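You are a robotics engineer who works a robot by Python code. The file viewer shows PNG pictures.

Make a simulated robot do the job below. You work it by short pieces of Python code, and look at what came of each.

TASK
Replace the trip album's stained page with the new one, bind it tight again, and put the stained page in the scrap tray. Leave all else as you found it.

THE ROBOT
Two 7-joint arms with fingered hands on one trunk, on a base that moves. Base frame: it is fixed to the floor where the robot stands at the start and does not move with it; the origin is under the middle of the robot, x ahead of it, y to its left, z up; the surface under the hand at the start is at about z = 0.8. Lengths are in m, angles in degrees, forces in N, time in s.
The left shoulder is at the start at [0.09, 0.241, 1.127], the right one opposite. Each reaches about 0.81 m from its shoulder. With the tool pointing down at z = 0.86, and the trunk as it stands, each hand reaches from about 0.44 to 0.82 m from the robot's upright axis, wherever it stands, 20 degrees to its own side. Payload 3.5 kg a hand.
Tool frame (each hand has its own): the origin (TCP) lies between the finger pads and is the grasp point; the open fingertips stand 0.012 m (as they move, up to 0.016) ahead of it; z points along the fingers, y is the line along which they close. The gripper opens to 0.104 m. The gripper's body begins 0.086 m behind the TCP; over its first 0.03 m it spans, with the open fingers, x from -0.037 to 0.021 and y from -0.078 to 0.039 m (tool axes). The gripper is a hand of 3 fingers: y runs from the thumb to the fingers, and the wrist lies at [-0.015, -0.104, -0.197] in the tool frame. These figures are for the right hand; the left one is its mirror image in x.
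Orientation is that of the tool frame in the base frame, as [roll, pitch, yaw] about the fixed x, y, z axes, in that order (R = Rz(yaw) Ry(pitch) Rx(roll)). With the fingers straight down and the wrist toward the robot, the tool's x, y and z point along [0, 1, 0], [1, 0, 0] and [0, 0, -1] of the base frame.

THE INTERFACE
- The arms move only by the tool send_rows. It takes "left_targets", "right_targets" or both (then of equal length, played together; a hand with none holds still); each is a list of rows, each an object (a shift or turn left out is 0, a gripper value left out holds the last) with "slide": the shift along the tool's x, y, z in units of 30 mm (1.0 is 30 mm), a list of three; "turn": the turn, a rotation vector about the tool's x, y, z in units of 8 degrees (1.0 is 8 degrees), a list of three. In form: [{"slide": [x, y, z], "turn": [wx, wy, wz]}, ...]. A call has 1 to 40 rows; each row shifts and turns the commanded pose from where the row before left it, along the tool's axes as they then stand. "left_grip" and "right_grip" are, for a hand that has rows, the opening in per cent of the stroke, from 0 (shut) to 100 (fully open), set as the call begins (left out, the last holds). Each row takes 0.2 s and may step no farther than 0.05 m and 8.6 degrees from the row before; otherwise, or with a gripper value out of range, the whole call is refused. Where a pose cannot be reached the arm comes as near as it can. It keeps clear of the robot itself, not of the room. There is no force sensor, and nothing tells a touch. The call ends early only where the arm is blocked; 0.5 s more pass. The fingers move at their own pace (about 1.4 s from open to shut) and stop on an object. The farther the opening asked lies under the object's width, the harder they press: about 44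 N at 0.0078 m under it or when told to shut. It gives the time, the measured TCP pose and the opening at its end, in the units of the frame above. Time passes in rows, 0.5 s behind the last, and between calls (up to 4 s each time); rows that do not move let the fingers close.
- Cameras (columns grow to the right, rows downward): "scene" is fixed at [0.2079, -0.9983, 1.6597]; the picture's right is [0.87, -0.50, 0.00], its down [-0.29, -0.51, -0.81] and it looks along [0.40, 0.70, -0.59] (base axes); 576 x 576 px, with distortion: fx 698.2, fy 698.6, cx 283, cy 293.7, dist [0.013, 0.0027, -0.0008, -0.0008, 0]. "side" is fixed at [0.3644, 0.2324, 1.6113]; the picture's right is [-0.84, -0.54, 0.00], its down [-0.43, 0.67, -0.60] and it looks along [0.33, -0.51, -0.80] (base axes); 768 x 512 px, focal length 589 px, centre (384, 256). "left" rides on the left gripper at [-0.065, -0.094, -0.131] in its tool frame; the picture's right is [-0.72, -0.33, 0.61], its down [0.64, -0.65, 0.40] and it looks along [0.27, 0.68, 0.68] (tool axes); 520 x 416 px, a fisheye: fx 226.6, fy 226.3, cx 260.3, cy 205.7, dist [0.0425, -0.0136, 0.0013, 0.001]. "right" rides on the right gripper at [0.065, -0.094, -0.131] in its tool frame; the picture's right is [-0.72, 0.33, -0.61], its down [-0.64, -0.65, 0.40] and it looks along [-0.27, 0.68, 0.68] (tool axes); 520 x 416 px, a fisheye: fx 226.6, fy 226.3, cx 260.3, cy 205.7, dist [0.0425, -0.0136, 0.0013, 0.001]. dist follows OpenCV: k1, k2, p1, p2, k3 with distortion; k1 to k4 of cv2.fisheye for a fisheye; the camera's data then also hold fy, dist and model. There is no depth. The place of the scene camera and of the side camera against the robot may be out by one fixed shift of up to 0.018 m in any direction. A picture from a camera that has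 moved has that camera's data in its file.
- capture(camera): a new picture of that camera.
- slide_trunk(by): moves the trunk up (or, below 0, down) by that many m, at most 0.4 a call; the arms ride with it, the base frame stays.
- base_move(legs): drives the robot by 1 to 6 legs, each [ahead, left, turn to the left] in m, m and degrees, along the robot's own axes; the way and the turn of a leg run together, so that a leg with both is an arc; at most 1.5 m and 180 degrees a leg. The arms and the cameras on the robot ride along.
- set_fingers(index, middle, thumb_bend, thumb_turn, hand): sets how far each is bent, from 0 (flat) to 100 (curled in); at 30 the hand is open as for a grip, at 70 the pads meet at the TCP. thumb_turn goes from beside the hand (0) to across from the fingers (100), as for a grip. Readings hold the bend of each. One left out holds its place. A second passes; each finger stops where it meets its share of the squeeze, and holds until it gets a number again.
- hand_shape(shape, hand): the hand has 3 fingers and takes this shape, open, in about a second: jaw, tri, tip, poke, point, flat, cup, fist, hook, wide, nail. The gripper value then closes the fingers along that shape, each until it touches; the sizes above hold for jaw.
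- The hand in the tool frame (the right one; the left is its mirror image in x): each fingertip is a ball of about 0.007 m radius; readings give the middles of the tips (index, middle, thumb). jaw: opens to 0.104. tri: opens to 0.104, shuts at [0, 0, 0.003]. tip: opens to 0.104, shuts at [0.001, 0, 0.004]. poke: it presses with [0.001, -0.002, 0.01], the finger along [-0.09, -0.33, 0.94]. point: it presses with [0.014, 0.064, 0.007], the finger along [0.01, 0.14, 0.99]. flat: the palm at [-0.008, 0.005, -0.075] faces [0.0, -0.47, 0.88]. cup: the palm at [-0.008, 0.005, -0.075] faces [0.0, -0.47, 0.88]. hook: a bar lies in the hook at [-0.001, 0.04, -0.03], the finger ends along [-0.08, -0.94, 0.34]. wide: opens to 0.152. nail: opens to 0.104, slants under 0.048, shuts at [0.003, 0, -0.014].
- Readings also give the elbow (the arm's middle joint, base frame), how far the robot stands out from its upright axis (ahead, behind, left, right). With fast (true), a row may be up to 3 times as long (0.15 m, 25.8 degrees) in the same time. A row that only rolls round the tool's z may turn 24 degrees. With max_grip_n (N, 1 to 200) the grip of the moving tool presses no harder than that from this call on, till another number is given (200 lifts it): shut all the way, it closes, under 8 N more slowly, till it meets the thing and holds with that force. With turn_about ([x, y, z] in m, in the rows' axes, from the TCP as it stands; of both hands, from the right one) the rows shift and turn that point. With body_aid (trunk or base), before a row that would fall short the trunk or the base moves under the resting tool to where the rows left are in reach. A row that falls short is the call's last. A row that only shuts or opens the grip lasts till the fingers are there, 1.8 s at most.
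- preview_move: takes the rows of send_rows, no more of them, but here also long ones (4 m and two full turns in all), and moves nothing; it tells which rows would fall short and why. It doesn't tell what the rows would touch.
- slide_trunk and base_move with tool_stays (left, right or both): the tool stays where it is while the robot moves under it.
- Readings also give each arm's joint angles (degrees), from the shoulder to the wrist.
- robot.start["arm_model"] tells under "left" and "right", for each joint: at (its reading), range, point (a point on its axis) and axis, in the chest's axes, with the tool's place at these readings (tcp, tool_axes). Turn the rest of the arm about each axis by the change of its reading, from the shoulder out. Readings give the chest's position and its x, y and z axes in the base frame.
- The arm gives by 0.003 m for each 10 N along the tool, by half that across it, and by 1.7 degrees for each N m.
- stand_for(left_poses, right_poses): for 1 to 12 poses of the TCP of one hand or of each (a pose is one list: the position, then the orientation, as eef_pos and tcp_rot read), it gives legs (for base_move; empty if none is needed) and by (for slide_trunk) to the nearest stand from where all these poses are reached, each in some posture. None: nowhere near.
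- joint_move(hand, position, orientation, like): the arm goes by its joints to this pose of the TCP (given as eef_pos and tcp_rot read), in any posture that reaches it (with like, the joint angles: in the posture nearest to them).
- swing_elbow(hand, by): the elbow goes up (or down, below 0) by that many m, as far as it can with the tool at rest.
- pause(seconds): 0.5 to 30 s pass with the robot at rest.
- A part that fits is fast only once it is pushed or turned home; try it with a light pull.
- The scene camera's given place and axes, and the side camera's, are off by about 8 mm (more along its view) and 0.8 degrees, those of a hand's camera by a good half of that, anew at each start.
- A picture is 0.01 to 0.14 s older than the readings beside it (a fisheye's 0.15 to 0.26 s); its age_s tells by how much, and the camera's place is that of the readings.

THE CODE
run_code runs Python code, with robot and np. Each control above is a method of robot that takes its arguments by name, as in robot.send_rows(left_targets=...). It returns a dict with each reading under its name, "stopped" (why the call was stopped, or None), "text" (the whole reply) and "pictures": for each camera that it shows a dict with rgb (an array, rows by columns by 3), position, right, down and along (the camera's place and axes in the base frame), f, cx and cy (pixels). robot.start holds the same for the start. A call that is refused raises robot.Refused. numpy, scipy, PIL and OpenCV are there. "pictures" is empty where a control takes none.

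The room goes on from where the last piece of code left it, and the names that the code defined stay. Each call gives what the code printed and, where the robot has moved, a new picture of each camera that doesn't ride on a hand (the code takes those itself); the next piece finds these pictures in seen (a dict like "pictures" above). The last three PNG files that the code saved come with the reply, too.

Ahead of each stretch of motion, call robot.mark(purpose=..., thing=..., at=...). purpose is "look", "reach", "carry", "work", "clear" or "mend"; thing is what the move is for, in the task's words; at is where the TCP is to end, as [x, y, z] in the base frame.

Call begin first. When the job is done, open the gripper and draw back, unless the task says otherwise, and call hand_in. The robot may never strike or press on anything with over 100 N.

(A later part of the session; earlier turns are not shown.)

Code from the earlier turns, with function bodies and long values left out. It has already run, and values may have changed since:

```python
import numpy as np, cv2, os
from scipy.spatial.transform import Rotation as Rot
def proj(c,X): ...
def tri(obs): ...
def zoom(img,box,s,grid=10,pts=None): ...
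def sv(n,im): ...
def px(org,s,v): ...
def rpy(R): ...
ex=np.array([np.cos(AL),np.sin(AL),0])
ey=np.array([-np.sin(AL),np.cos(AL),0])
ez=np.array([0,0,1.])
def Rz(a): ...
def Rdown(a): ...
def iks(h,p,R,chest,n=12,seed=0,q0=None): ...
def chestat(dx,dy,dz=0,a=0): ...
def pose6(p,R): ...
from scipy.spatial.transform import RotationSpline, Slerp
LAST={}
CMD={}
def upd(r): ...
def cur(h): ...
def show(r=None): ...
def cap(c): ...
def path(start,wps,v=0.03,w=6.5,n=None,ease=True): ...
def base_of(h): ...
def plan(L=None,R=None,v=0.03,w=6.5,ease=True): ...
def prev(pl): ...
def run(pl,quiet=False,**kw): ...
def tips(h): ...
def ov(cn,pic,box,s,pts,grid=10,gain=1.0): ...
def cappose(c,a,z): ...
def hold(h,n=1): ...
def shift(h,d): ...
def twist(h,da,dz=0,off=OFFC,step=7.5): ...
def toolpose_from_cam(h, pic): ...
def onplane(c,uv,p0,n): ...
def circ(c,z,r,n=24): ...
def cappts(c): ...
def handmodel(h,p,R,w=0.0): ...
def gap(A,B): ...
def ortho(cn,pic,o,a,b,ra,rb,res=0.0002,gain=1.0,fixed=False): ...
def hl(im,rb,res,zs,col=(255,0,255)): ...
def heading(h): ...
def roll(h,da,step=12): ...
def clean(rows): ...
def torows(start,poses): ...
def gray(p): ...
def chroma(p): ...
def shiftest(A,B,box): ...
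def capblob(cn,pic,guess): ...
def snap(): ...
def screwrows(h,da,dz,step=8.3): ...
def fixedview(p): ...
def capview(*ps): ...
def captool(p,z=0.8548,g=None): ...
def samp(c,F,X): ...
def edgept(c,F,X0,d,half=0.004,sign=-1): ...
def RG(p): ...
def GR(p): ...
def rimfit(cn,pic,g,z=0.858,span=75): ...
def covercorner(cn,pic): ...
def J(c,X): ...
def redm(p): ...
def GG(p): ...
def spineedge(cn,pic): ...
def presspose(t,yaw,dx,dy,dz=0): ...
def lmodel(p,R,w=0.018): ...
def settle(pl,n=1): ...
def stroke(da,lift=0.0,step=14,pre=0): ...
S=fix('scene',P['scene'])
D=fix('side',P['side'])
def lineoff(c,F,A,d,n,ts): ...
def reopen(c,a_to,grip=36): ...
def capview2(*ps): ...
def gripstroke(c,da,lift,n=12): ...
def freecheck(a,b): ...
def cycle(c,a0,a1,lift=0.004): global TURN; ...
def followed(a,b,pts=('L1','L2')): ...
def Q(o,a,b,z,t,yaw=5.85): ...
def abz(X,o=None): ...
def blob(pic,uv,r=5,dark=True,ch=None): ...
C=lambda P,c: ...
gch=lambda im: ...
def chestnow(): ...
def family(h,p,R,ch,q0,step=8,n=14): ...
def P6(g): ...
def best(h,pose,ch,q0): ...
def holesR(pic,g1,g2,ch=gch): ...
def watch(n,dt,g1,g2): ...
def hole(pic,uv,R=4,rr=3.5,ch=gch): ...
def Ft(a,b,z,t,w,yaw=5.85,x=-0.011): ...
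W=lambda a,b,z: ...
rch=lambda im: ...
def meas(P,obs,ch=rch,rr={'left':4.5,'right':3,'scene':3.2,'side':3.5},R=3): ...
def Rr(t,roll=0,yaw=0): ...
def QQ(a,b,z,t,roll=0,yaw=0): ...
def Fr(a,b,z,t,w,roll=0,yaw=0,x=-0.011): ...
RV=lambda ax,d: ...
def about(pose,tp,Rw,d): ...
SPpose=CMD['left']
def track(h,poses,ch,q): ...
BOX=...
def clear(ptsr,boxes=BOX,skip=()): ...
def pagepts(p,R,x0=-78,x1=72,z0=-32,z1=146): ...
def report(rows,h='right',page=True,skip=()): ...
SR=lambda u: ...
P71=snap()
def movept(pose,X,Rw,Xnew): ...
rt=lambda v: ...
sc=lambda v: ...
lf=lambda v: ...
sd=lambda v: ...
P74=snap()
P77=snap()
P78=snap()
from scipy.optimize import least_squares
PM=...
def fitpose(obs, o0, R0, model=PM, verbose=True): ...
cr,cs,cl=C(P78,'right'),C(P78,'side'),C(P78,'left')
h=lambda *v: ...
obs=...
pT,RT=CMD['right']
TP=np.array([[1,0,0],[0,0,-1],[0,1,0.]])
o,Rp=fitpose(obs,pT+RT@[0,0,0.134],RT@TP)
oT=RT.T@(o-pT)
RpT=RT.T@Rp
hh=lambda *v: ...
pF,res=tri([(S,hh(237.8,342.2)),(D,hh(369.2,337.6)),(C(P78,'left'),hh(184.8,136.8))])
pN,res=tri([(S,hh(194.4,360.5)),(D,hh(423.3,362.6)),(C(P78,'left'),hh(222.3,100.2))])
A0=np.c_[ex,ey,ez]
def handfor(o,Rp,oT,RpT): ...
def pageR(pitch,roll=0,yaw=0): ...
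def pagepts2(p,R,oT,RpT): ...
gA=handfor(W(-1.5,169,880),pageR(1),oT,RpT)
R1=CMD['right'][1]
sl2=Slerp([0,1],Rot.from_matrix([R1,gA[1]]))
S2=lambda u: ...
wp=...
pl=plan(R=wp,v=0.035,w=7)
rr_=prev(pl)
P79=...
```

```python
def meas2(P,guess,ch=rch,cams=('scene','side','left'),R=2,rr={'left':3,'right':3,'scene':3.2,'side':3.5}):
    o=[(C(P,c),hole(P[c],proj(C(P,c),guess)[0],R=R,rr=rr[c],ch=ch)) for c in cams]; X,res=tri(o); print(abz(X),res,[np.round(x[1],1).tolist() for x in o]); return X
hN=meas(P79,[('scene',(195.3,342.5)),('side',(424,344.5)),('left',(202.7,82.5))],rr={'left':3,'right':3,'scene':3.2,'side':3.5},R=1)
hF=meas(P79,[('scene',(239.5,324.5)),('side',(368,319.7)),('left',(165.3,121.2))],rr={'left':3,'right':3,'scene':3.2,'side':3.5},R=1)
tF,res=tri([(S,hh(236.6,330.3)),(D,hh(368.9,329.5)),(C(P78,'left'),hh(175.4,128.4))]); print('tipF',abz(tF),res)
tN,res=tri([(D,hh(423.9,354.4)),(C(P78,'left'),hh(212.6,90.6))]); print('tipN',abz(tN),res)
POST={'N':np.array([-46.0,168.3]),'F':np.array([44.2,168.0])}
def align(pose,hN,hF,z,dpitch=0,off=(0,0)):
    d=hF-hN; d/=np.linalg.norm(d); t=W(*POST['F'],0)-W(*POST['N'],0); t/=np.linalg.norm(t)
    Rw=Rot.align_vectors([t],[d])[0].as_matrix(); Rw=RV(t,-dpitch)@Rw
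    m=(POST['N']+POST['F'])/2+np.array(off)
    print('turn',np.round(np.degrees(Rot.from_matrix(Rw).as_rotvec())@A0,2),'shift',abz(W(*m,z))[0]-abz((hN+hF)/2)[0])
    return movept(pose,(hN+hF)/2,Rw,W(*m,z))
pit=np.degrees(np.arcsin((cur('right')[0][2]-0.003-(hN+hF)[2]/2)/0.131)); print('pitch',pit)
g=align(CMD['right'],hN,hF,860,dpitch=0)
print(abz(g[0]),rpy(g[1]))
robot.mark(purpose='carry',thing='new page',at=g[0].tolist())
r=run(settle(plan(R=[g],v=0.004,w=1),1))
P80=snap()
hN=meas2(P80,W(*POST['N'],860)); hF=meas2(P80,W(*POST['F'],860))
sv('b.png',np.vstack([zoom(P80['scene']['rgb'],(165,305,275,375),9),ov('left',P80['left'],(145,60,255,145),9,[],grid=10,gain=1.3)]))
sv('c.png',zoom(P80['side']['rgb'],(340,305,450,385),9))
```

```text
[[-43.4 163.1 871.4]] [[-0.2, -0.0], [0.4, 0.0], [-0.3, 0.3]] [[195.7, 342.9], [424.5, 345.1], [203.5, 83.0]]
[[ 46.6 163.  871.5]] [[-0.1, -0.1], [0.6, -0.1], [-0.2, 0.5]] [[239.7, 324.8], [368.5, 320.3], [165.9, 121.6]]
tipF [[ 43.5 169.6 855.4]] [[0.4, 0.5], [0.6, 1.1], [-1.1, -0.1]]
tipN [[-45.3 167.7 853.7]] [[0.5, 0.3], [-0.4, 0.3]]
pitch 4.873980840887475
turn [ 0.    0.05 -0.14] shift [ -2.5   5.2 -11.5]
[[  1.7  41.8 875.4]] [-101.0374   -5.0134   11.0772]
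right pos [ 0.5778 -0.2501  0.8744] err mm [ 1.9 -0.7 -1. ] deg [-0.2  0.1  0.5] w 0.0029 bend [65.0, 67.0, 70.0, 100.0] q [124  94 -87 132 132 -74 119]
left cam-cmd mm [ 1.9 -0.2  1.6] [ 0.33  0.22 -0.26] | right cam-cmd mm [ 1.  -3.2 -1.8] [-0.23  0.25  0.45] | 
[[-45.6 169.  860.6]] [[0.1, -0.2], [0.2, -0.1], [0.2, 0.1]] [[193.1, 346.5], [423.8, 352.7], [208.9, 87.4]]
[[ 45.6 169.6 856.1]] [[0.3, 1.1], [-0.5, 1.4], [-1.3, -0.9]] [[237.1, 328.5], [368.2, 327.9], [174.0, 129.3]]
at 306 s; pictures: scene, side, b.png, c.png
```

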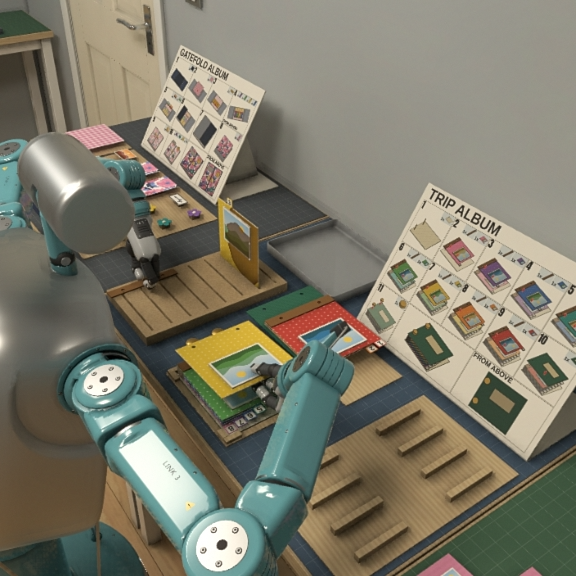

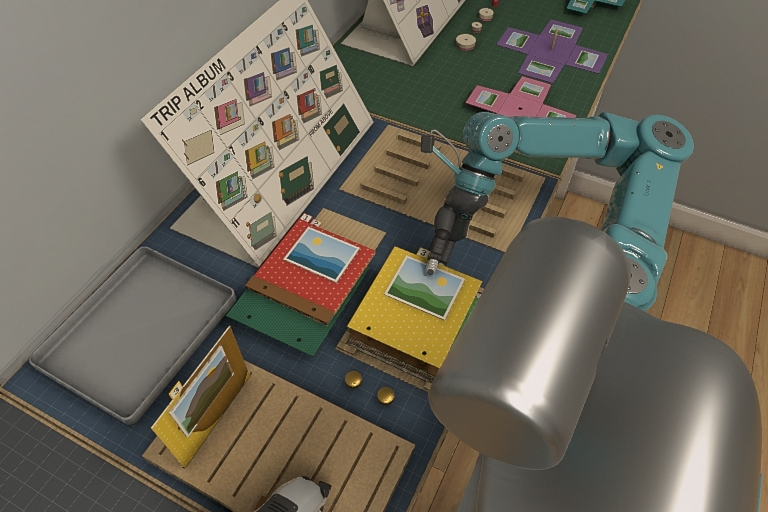

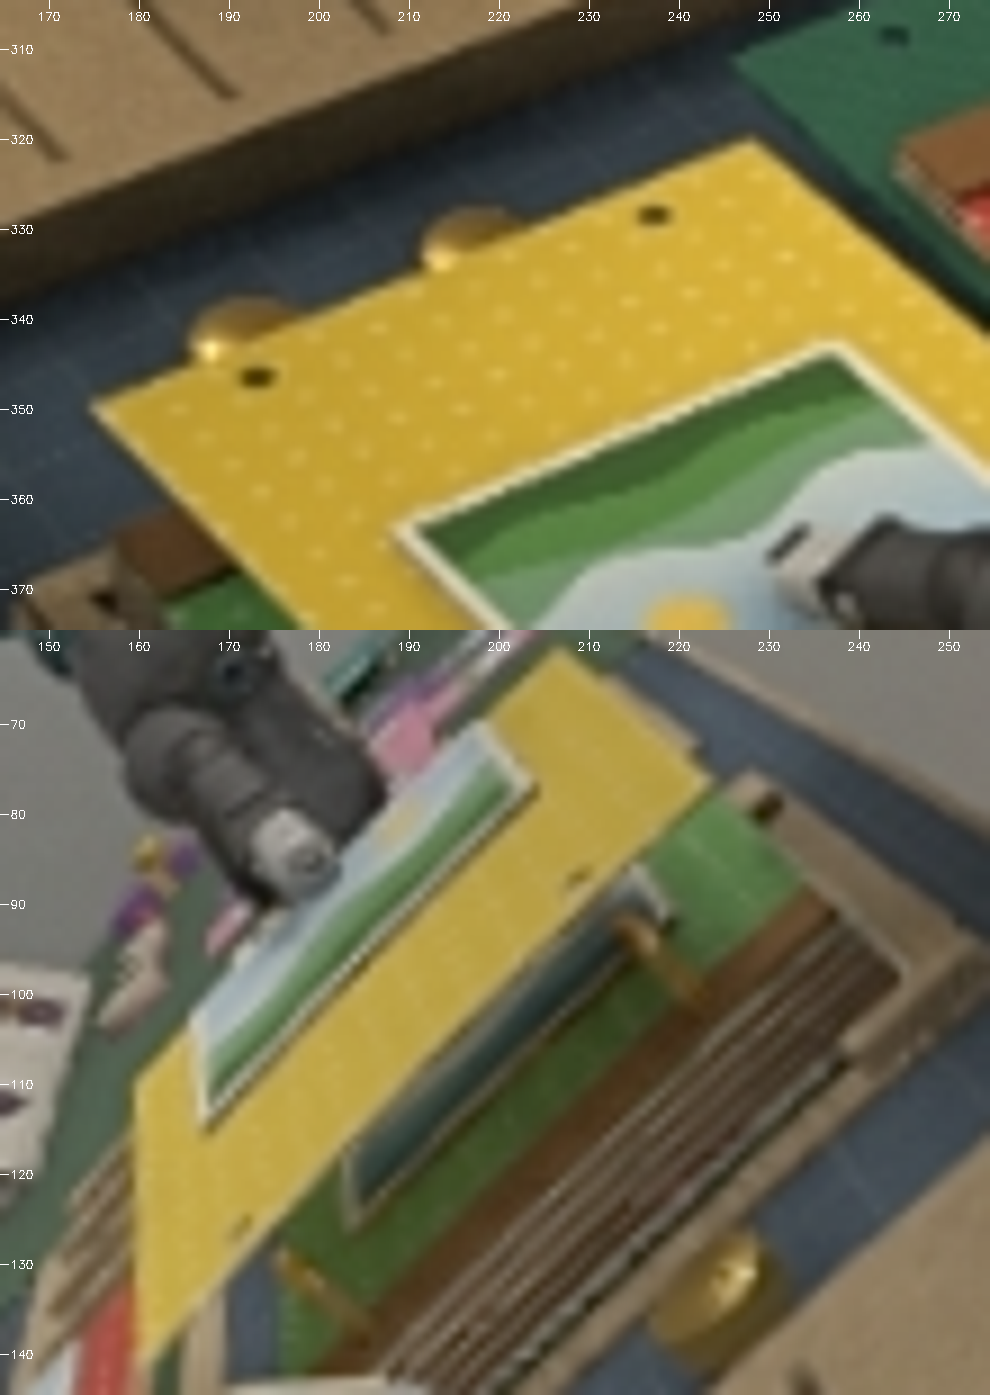

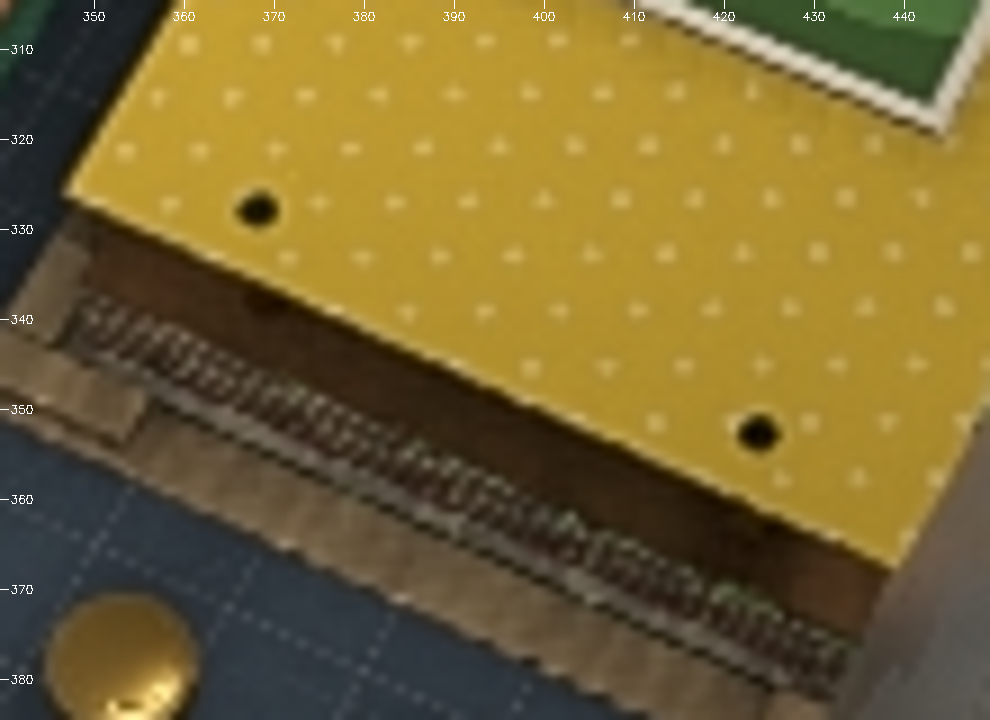

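```python
hF=meas(P80,[('scene',(237,328.5)),('side',(368,328)),('left',(170.8,125.5))],rr={'left':3,'right':3,'scene':3.2,'side':3.5},R=0)
Xm=(hN+hF)/2
g=movept(CMD['right'],Xm,RV(ex,-2.0),Xm-0.0005*ex-0.0006*ey-0.0145*ez)
robot.mark(purpose='carry',thing='new page',at=g[0].tolist())
r=run(settle(plan(R=[g],v=0.0025,w=1),1))
P81=snap(); print(P81['tips']['right'])
sv('a.png',ov('right',P81['right'],(110,140,360,370),4,[],grid=10,gain=1.4))
sv('b.png',np.vstack([zoom(P81['scene']['rgb'],(165,305,275,375),9),ov('left',P81['left'],(145,60,255,145),9,[],grid=10,gain=1.3)]))
sv('c.png',zoom(P81['side']['rgb'],(340,305,450,385),9))
```

```text
[[ 44.5 168.9 860.1]] [[-0.0, -0.2], [0.3, -0.1], [-0.0, 0.3]] [[237.1, 328.5], [368.2, 327.9], [171.4, 126.2]]
right pos [ 0.5761 -0.2498  0.863 ] err mm [ 0.7 -0.4 -2.3] deg [-0.1  0.1  0.1] w 0.0029 bend [65.0, 67.0, 70.0, 100.0] q [123  94 -87 133 129 -74 120]
left cam-cmd mm [ 2.  -0.2  1.6] [ 0.32  0.23 -0.26] | right cam-cmd mm [ 0.8 -1.8 -2.1] [-0.13  0.19  0.22] | 
[[ 0.0077  0.0106  0.0058]
 [-0.0099  0.0087  0.0061]
 [ 0.0001 -0.0048  0.0037]]
at 308 s; pictures: scene, side, a.png, b.png, c.png
```

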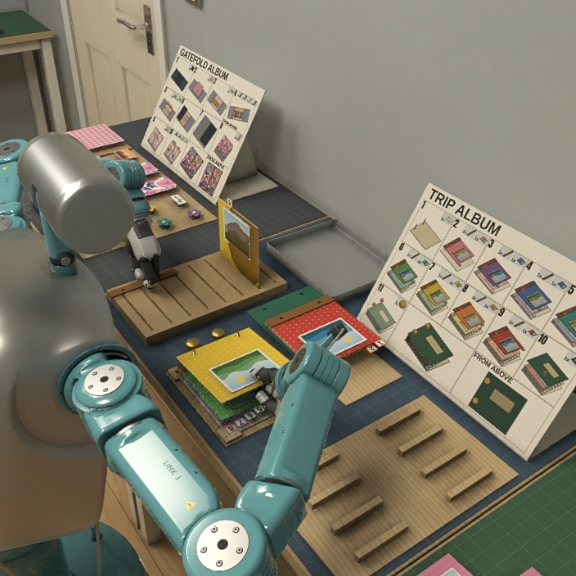

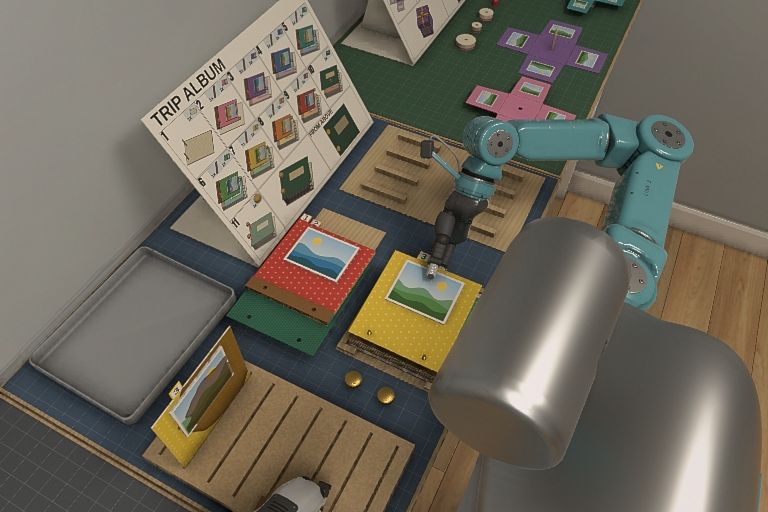

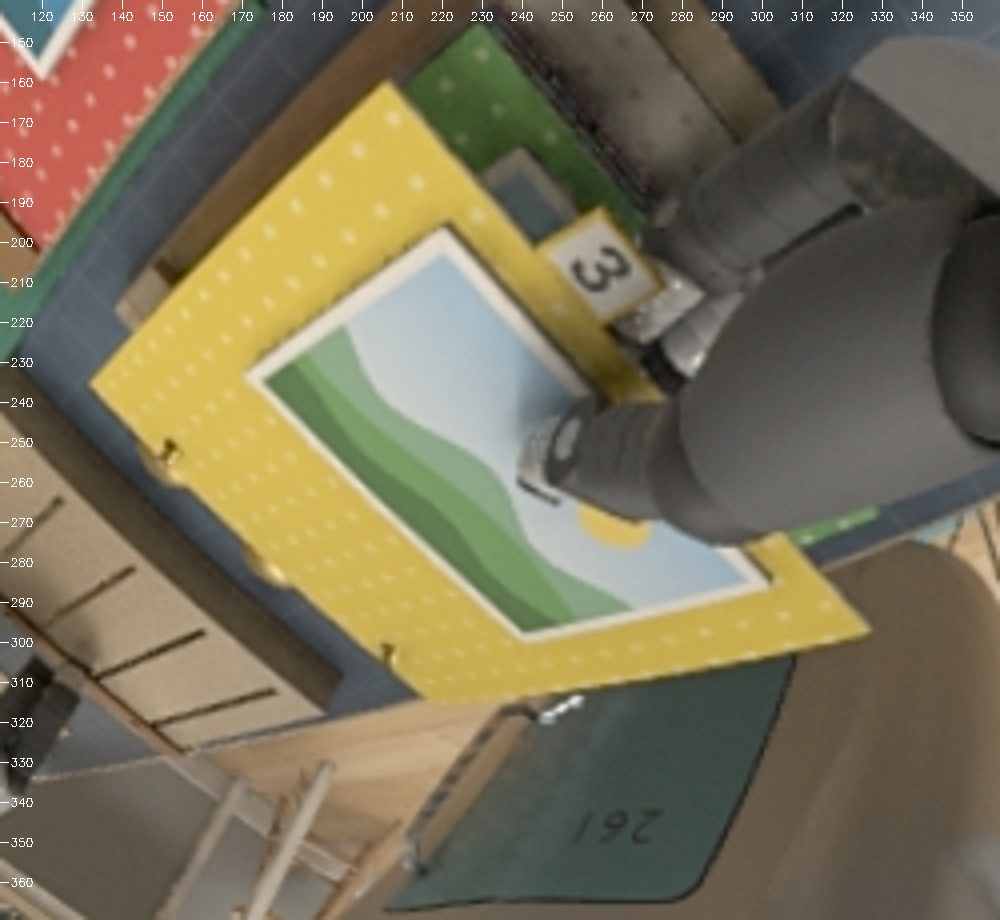

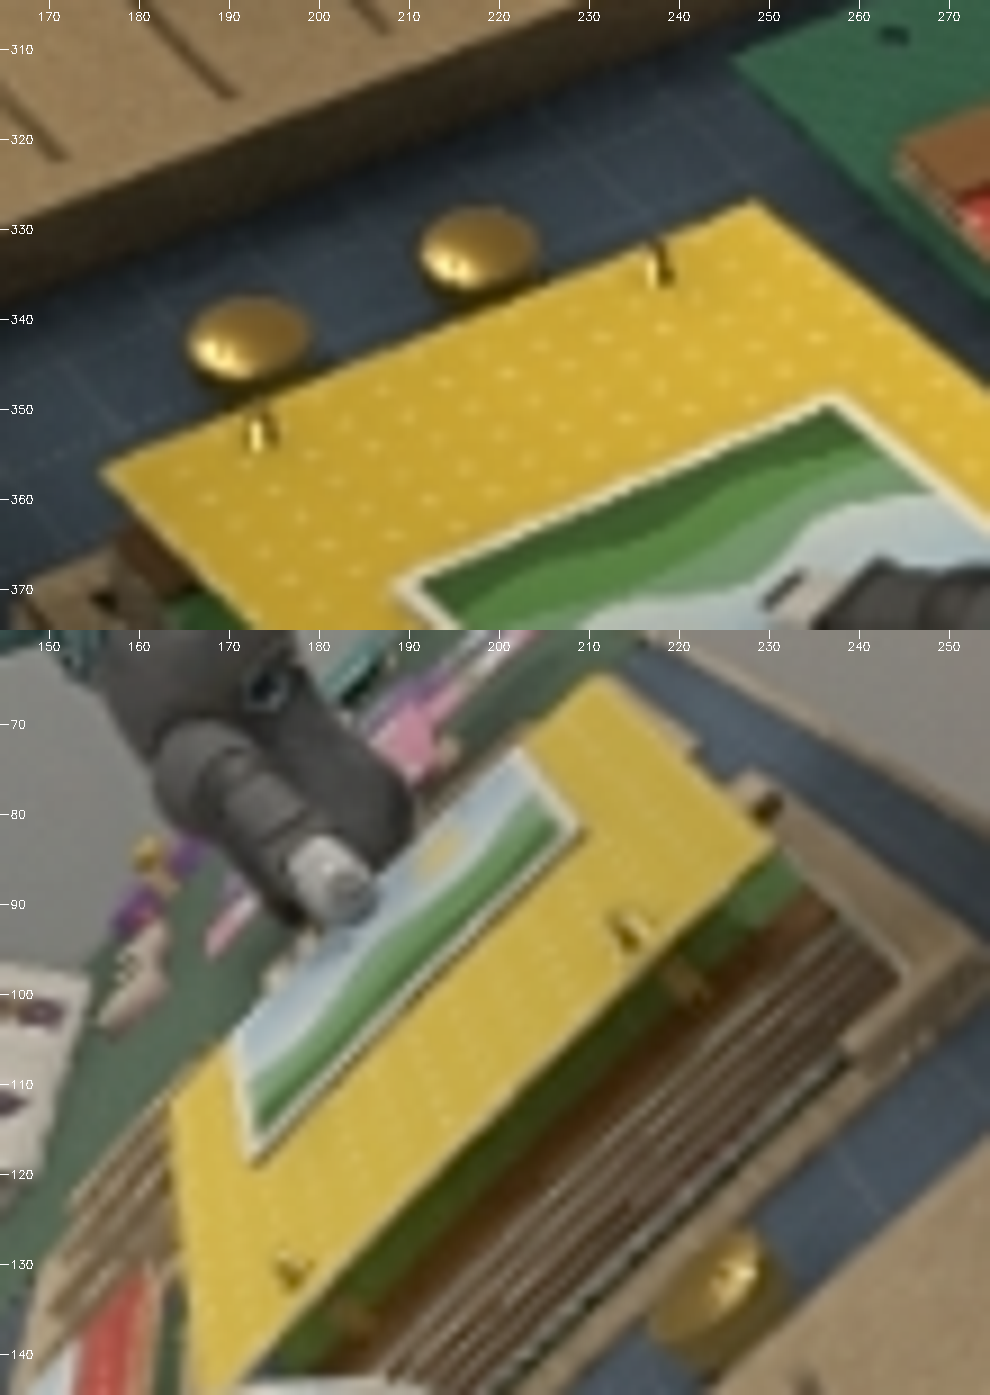

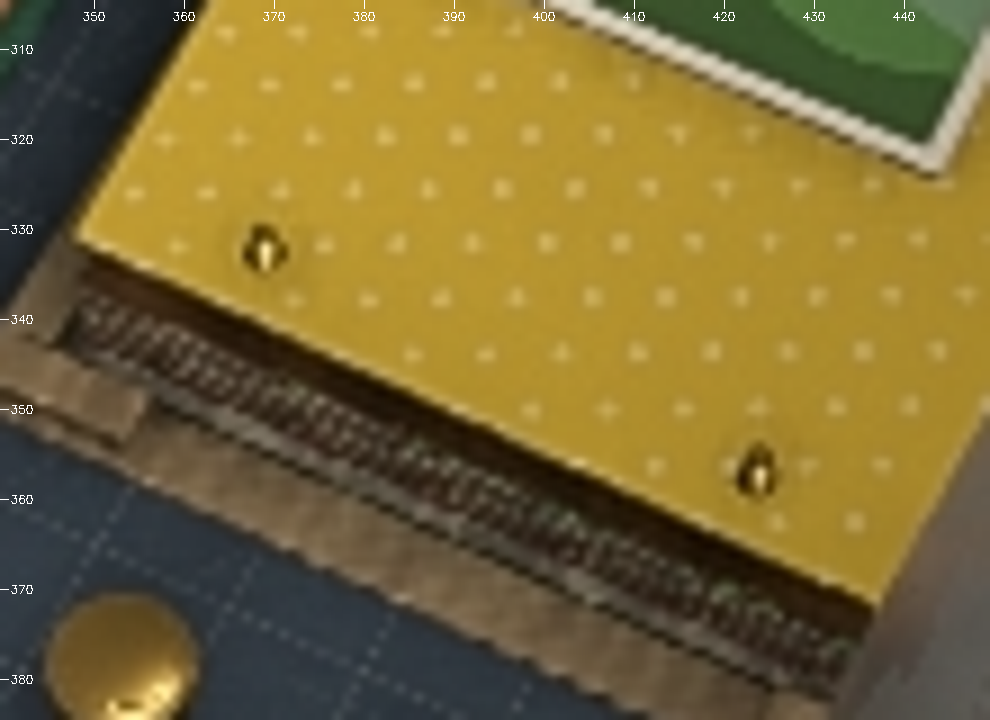

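```python
p0,R0=CMD['right']
g=(p0+0.0021*ey+0.001*ez,RV(ex,-5.5)@R0)
robot.mark(purpose='carry',thing='new page',at=g[0].tolist())
r=run(plan(R=[g],w=1.9,ease=False))
w3=0.0187
outR=Fr(29,-16,822.5,37,w3)
gS=(SPpose[0]+0.0013*ex-0.0026*ey+0.019*ez,SPpose[1])
robot.mark(purpose='clear',thing='new page',at=outR[0].tolist())
pl=plan(R=[Fr(3,36,849.5,18,w3,-2,2),Fr(22,25,848,20,w3),Fr(29,11.5,842,25,w3),Fr(29,9.5,830,32,w3),Fr(29,8.5,821.4,37,w3),Fr(29,-2,821.2,37,w3),outR],
        L=[(CMD['left'][0]+0.02*ez,SPpose[1]),(W(-10,400,862),SPpose[1]),(gS[0]+0.04*ey+0.008*ez,SPpose[1]),gS],v=0.02,w=3)
pl['right']=path(CMD['right'],[Fr(3,36,849.5,18,w3,-2,2),Fr(22,25,848,20,w3),Fr(29,11.5,842,25,w3),Fr(29,9.5,830,32,w3),Fr(29,8.5,821.4,37,w3),Fr(29,-2,821.2,37,w3),outR],v=0.008,w=3.5,n=len(pl['left']))
rr_=prev(pl); assert 'every row' in rr_['text']
r=run(settle(pl,1),right_grip=18)
P82=snap(); print(P82['tips']['left'])
sv('a.png',ov('left',P82['left'],(200,140,380,300),5,[],grid=10,gain=1.3))
sv('b.png',zoom(P82['scene']['rgb'],(160,300,340,450),6))
sv('c.png',ov('right',P82['right'],(100,160,340,416),4,[],grid=10,gain=1.4))
```

```text
right pos [ 0.577  -0.2481  0.8648] err mm [ 1.8 -0.8 -1.5] deg [-0.   0.2  0. ] w 0.0029 bend [65.0, 67.0, 70.0, 100.0] q [124  92 -85 134 126 -78 126]
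17 rows: every row is in reach
left fingertips at the last pose, as now bent (base frame): [[0.563, -0.138, 0.872], [0.575, -0.12, 0.915], [0.56, -0.108, 0.871]]
right fingertips at the last pose, as now bent (base frame): [[0.627, -0.298, 0.825], [0.61, -0.299, 0.826], [0.619, -0.292, 0.839]]
left pos [ 0.5657 -0.1255  0.8585] err mm [ 1.7 -0.4  1.1] deg [ 0.3  0.2 -0.3] w 0.0139 bend [74.0, 100.0, 50.0, 100.0] q [132  16 -90 113 106 -49   9]
right pos [ 0.6201 -0.2979  0.8365] err mm [ 0.9 -1.2 -1.8] deg [0.2 0.  0.1] w 0.0163 bend [63.0, 63.0, 64.0, 100.0] q [124  84 -83 127 113 -92 136]
left cam-cmd mm [ 1.2 -0.2  0.5] [ 0.36  0.25 -0.29] | right cam-cmd mm [ 1.3 -2.2 -1.5] [0.14 0.1  0.17] | 
[[-0.0029  0.0127 -0.014 ]
 [ 0.0076 -0.0025 -0.0583]
 [-0.0031 -0.017  -0.0124]]
at 312 s; pictures: scene, side, a.png, b.png, c.png
```

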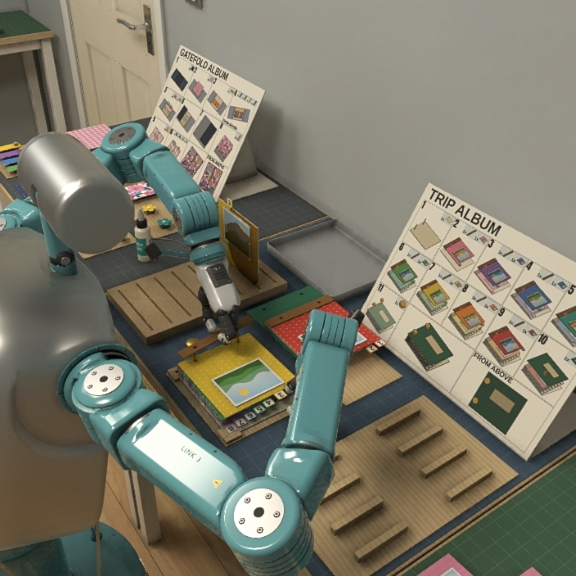

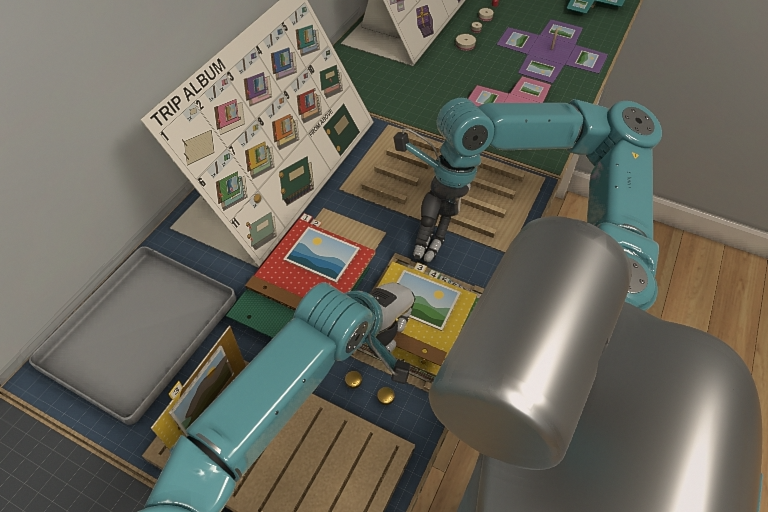

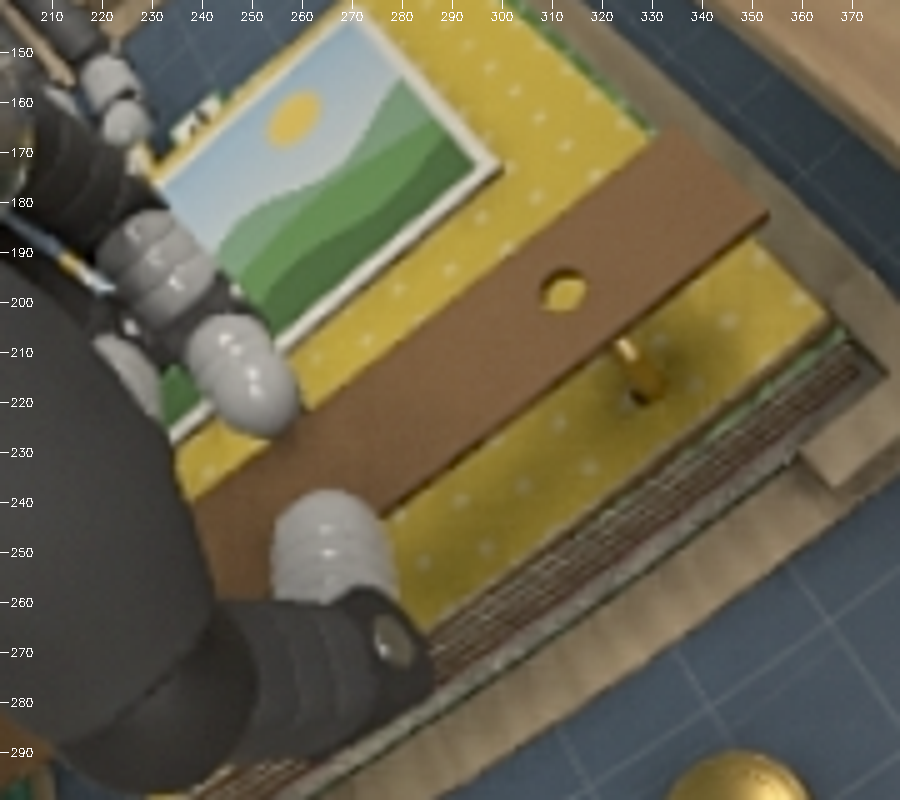

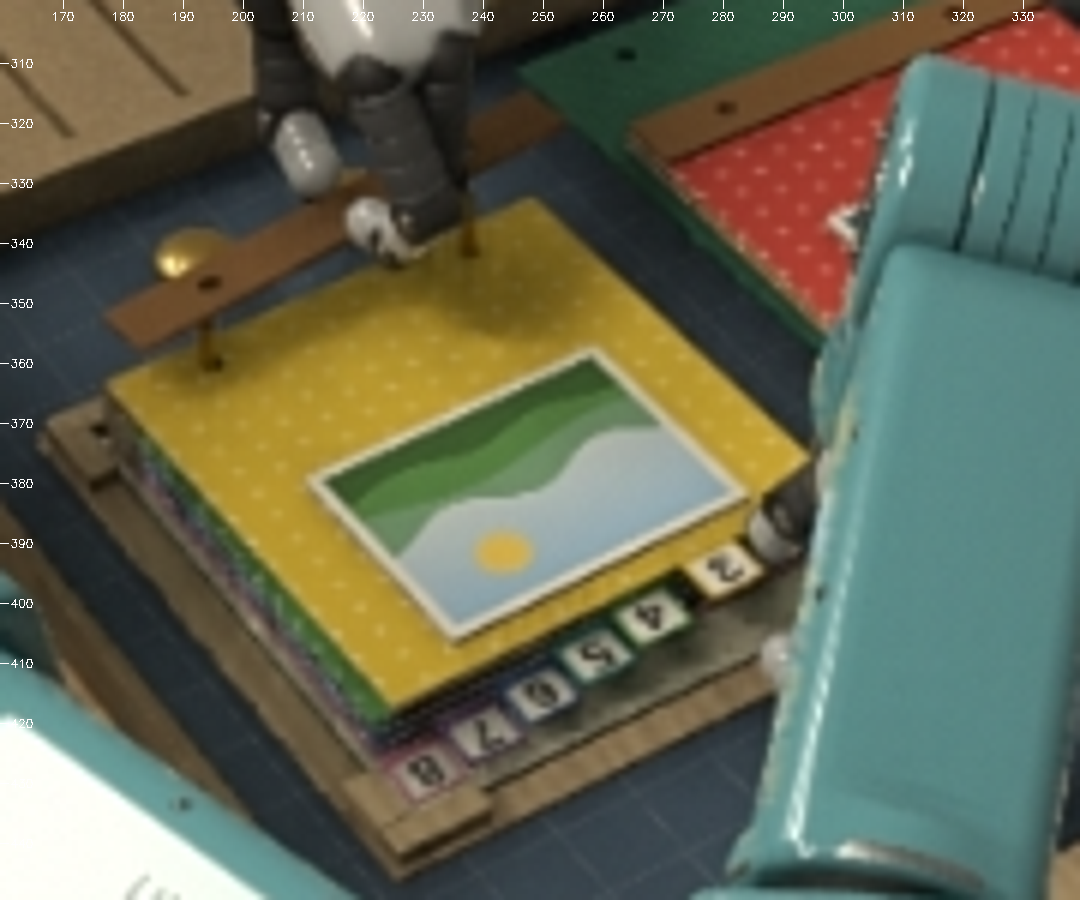

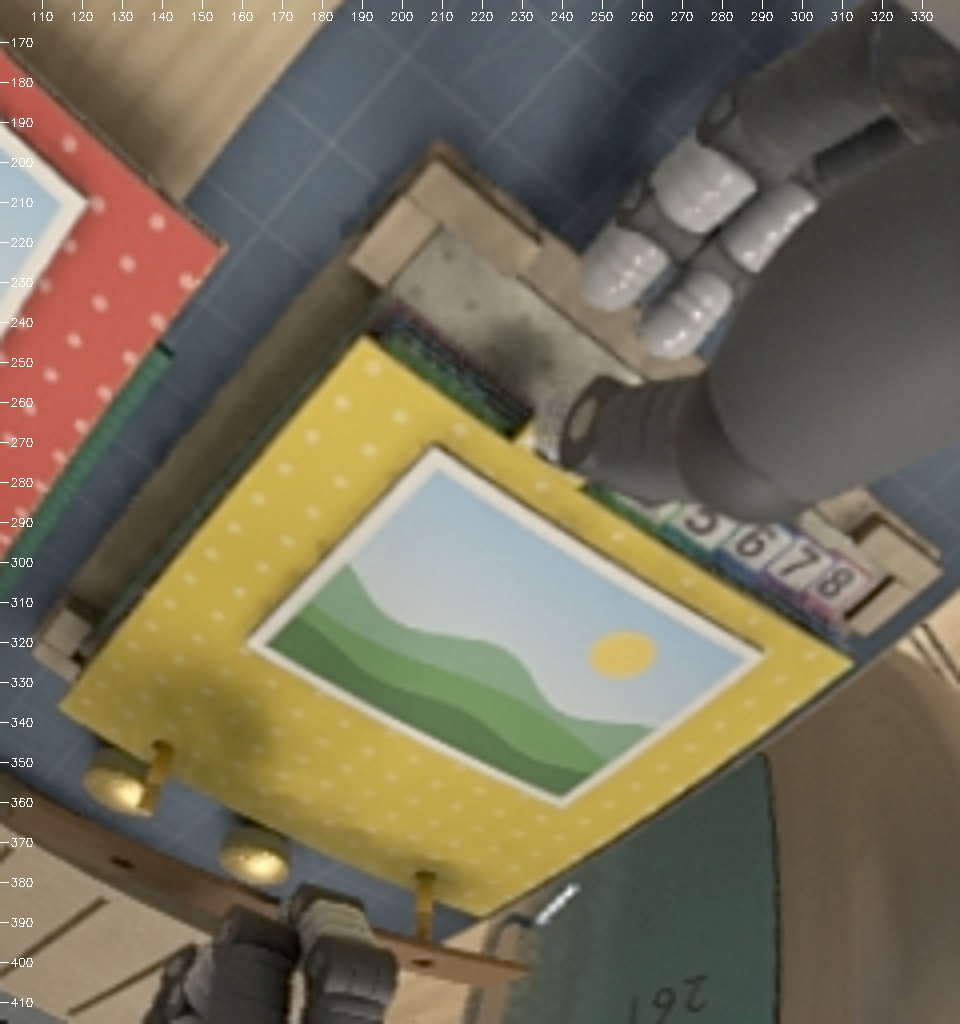

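```python
sv('a.png',ov('right',P82['right'],(95,325,245,416),7,[],grid=5,gain=1.7))
sv('b.png',ov('left',P82['left'],(295,160,365,235),12,[],grid=5,gain=1.3))
sv('c.png',np.vstack([ov('scene',P82['scene'],(170,310,265,367),11,[],grid=5,gain=1.4),ov('side',P82['side'],(355,325,450,375),11,[],grid=5,gain=1.4)]))
```

```text
at 312 s; pictures: a.png, b.png, c.png
```

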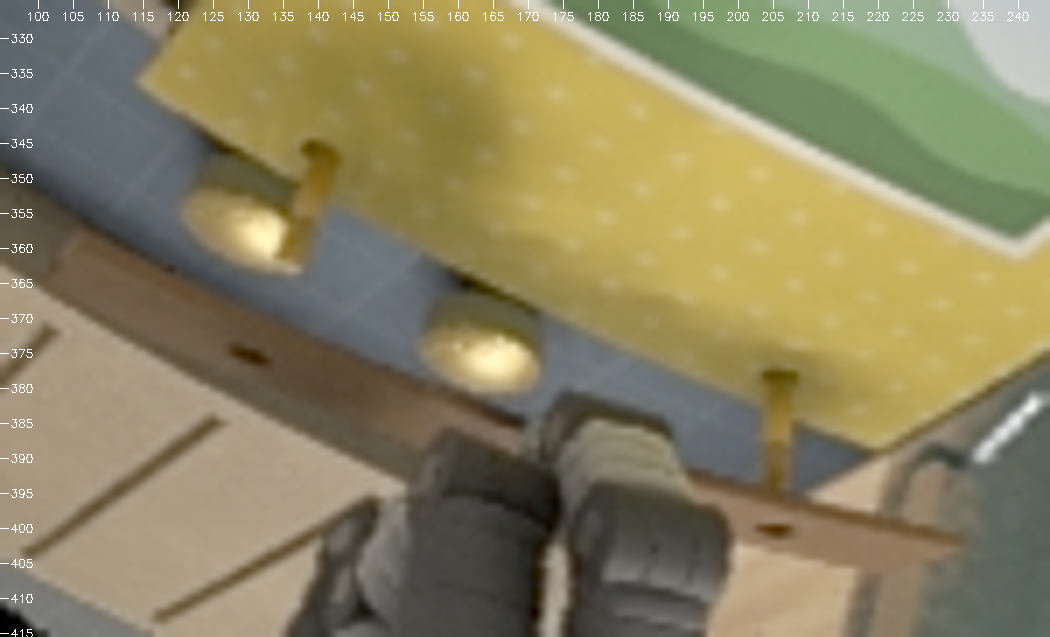

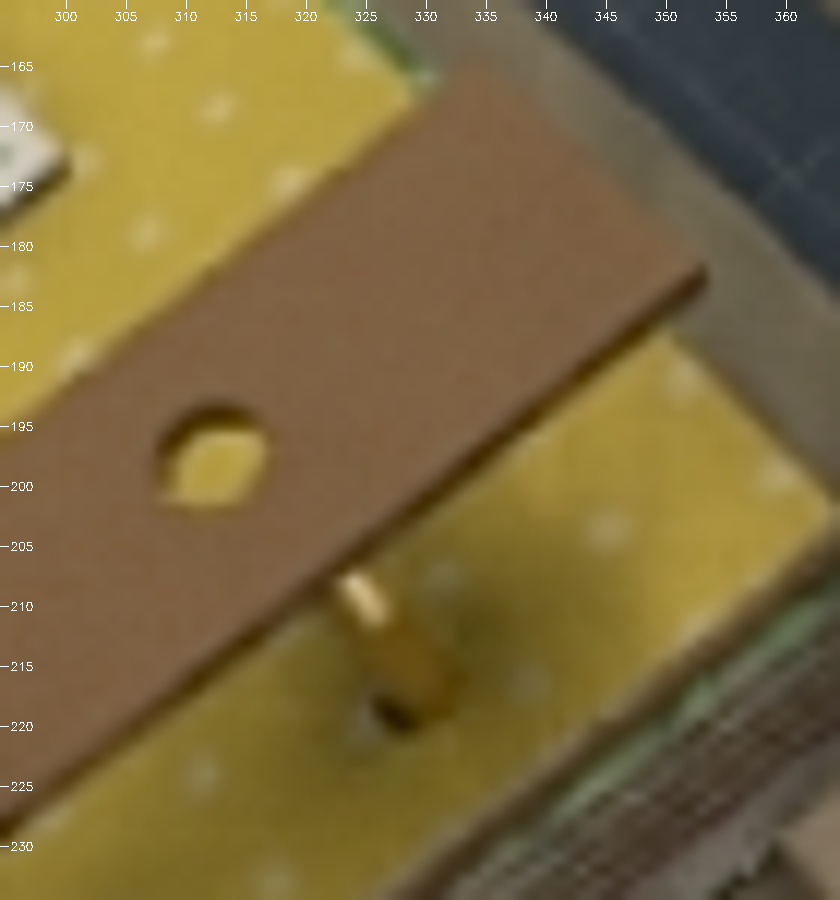

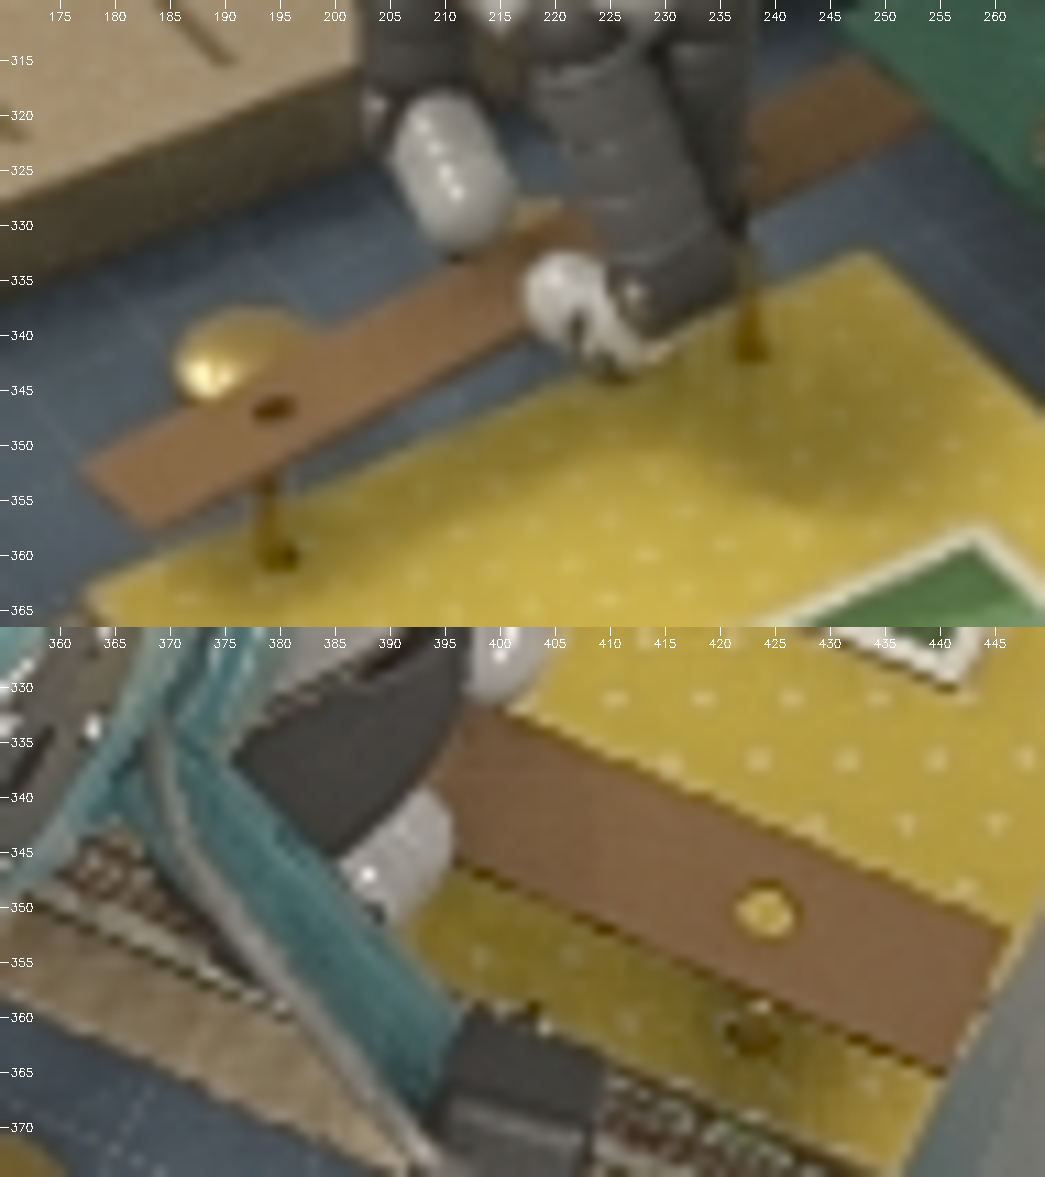

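```python
cr,cs,cl,cc=[C(P82,c) for c in('right','side','left','scene')]
rt=lambda v:px((95,325),7,v); lf=lambda v:px((295,160),12,v); sc=lambda v:px((170,310),11,v); sd=lambda v:px((355,325),11,(v[0],v[1]-627))
SM={'hN':(-45,0,0),'hF':(45,0,0),'Ns':(-75,11,0),'Nf':(-75,-11,0),'Fs':(75,11,0),'Ff':(75,-11,0)}
obs=[(cl,'hN',lf((212,455))),(cl,'Ns',lf((702,262))),(cl,'Nf',lf((475,52))),(cc,'hN',sc((274,409))),(cc,'Ns',sc((75,465))),(cc,'Nf',sc((152,535))),(cc,'Fs',sc((858,52))),(cc,'Ff',sc((928,112))),
(cs,'hN',sd((765,910))),(cs,'Nf',sd((1012,932))),(cr,'hN',rt((774,530))),(cr,'hF',rt((250,354))),(cr,'Ff',rt((82,228))),(cr,'Fs',rt((45,278))),(cr,'Nf',rt((966,543)))]
o,Rp=fitpose(obs,W(-1,168,866),A0,SM)
hN,hF=o-0.045*Rp[:,0],o+0.045*Rp[:,0]; print(abz([hN,hF]),np.round(np.degrees(Rot.from_matrix(Rp@A0.T).as_rotvec())@A0,1))
print('postN',*[(abz(x) if i==0 else x) for i,x in enumerate(tri([(cl,lf((428,694))),(cc,sc((274,557))),(cs,sd((752,1035))),(cr,rt((779,380)))]))])
print('postF',*[(abz(x) if i==0 else x) for i,x in enumerate(tri([(cc,sc((753,352))),(cr,rt((321,156)))]))])
print('hN',*[(abz(x) if i==0 else x) for i,x in enumerate(tri([(c,uv) for c,n,uv in obs if n=='hN']))])
```

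```text
[('hN', [-0.2, -1.1]), ('Ns', [0.2, -0.6]), ('Nf', [1.0, -0.3]), ('hN', [0.0, 0.0]), ('Ns', [0.2, -0.2]), ('Nf', [-0.6, -0.6]), ('Fs', [-0.2, 0.2]), ('Ff', [0.2, -0.0]), ('hN', [0.7, -0.0]), ('Nf', [0.3, 0.3]), ('hN', [-1.0, -1.6]), ('hF', [-0.2, -1.4]), ('Ff', [-0.5, 0.7]), ('Fs', [-0.6, -0.3]), ('Nf', [-1.9, -1.0])]
[[-45.  165.5 861.7]
 [ 44.6 168.8 869.6]] [-4.7 -5.1  1.9]
postN [[-46.  168.  830.1]] [[-0.2, -1.7], [-0.0, -0.4], [0.5, 0.5], [-1.1, -0.9]]
postF [[ 43.8 166.7 831.7]] [[-0.1, -0.4], [0.4, -0.5]]
hN [[-45.1 166.  862.4]] [[-0.1, -1.3], [-0.2, -0.4], [0.6, 0.1], [-1.2, -1.0]]
at 312 s; pictures: none, as the robot has not moved
```

```python
POST={'N':np.array([-46.0,168.2]),'F':np.array([44.1,167.8])}
g=align(CMD['left'],hN,hF,862,dpitch=-3)
robot.mark(purpose='carry',thing='spacer on the new page',at=g[0].tolist())
r=run(settle(plan(L=[g],v=0.003,w=2,ease=False),1))
P83=snap()
sv('a.png',ov('right',P83['right'],(95,325,245,416),7,[],grid=5,gain=1.7))
sv('b.png',ov('left',P83['left'],(295,160,365,235),12,[],grid=5,gain=1.3))
sv('c.png',np.vstack([ov('scene',P83['scene'],(170,310,265,367),11,[],grid=5,gain=1.4),ov('side',P83['side'],(355,325,450,375),11,[],grid=5,gain=1.4)]))
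```

```text
turn [ 3.02  5.06 -2.21] shift [-0.7  0.9 -3.6]
left pos [ 0.565  -0.1237  0.8533] err mm [ 2.6  0.4 -0.2] deg [ 0.3 -0.2 -0.1] w 0.0139 bend [74.0, 100.0, 50.0, 100.0] q [129  14 -88 108 112 -54   3]
left cam-cmd mm [1.6 0.3 1.1] [ 0.29 -0.06 -0.1 ] | right cam-cmd mm [ 1.5 -2.5 -1.7] [0.14 0.12 0.16] |
at 314 s; pictures: scene, side, a.png, b.png, c.png
```

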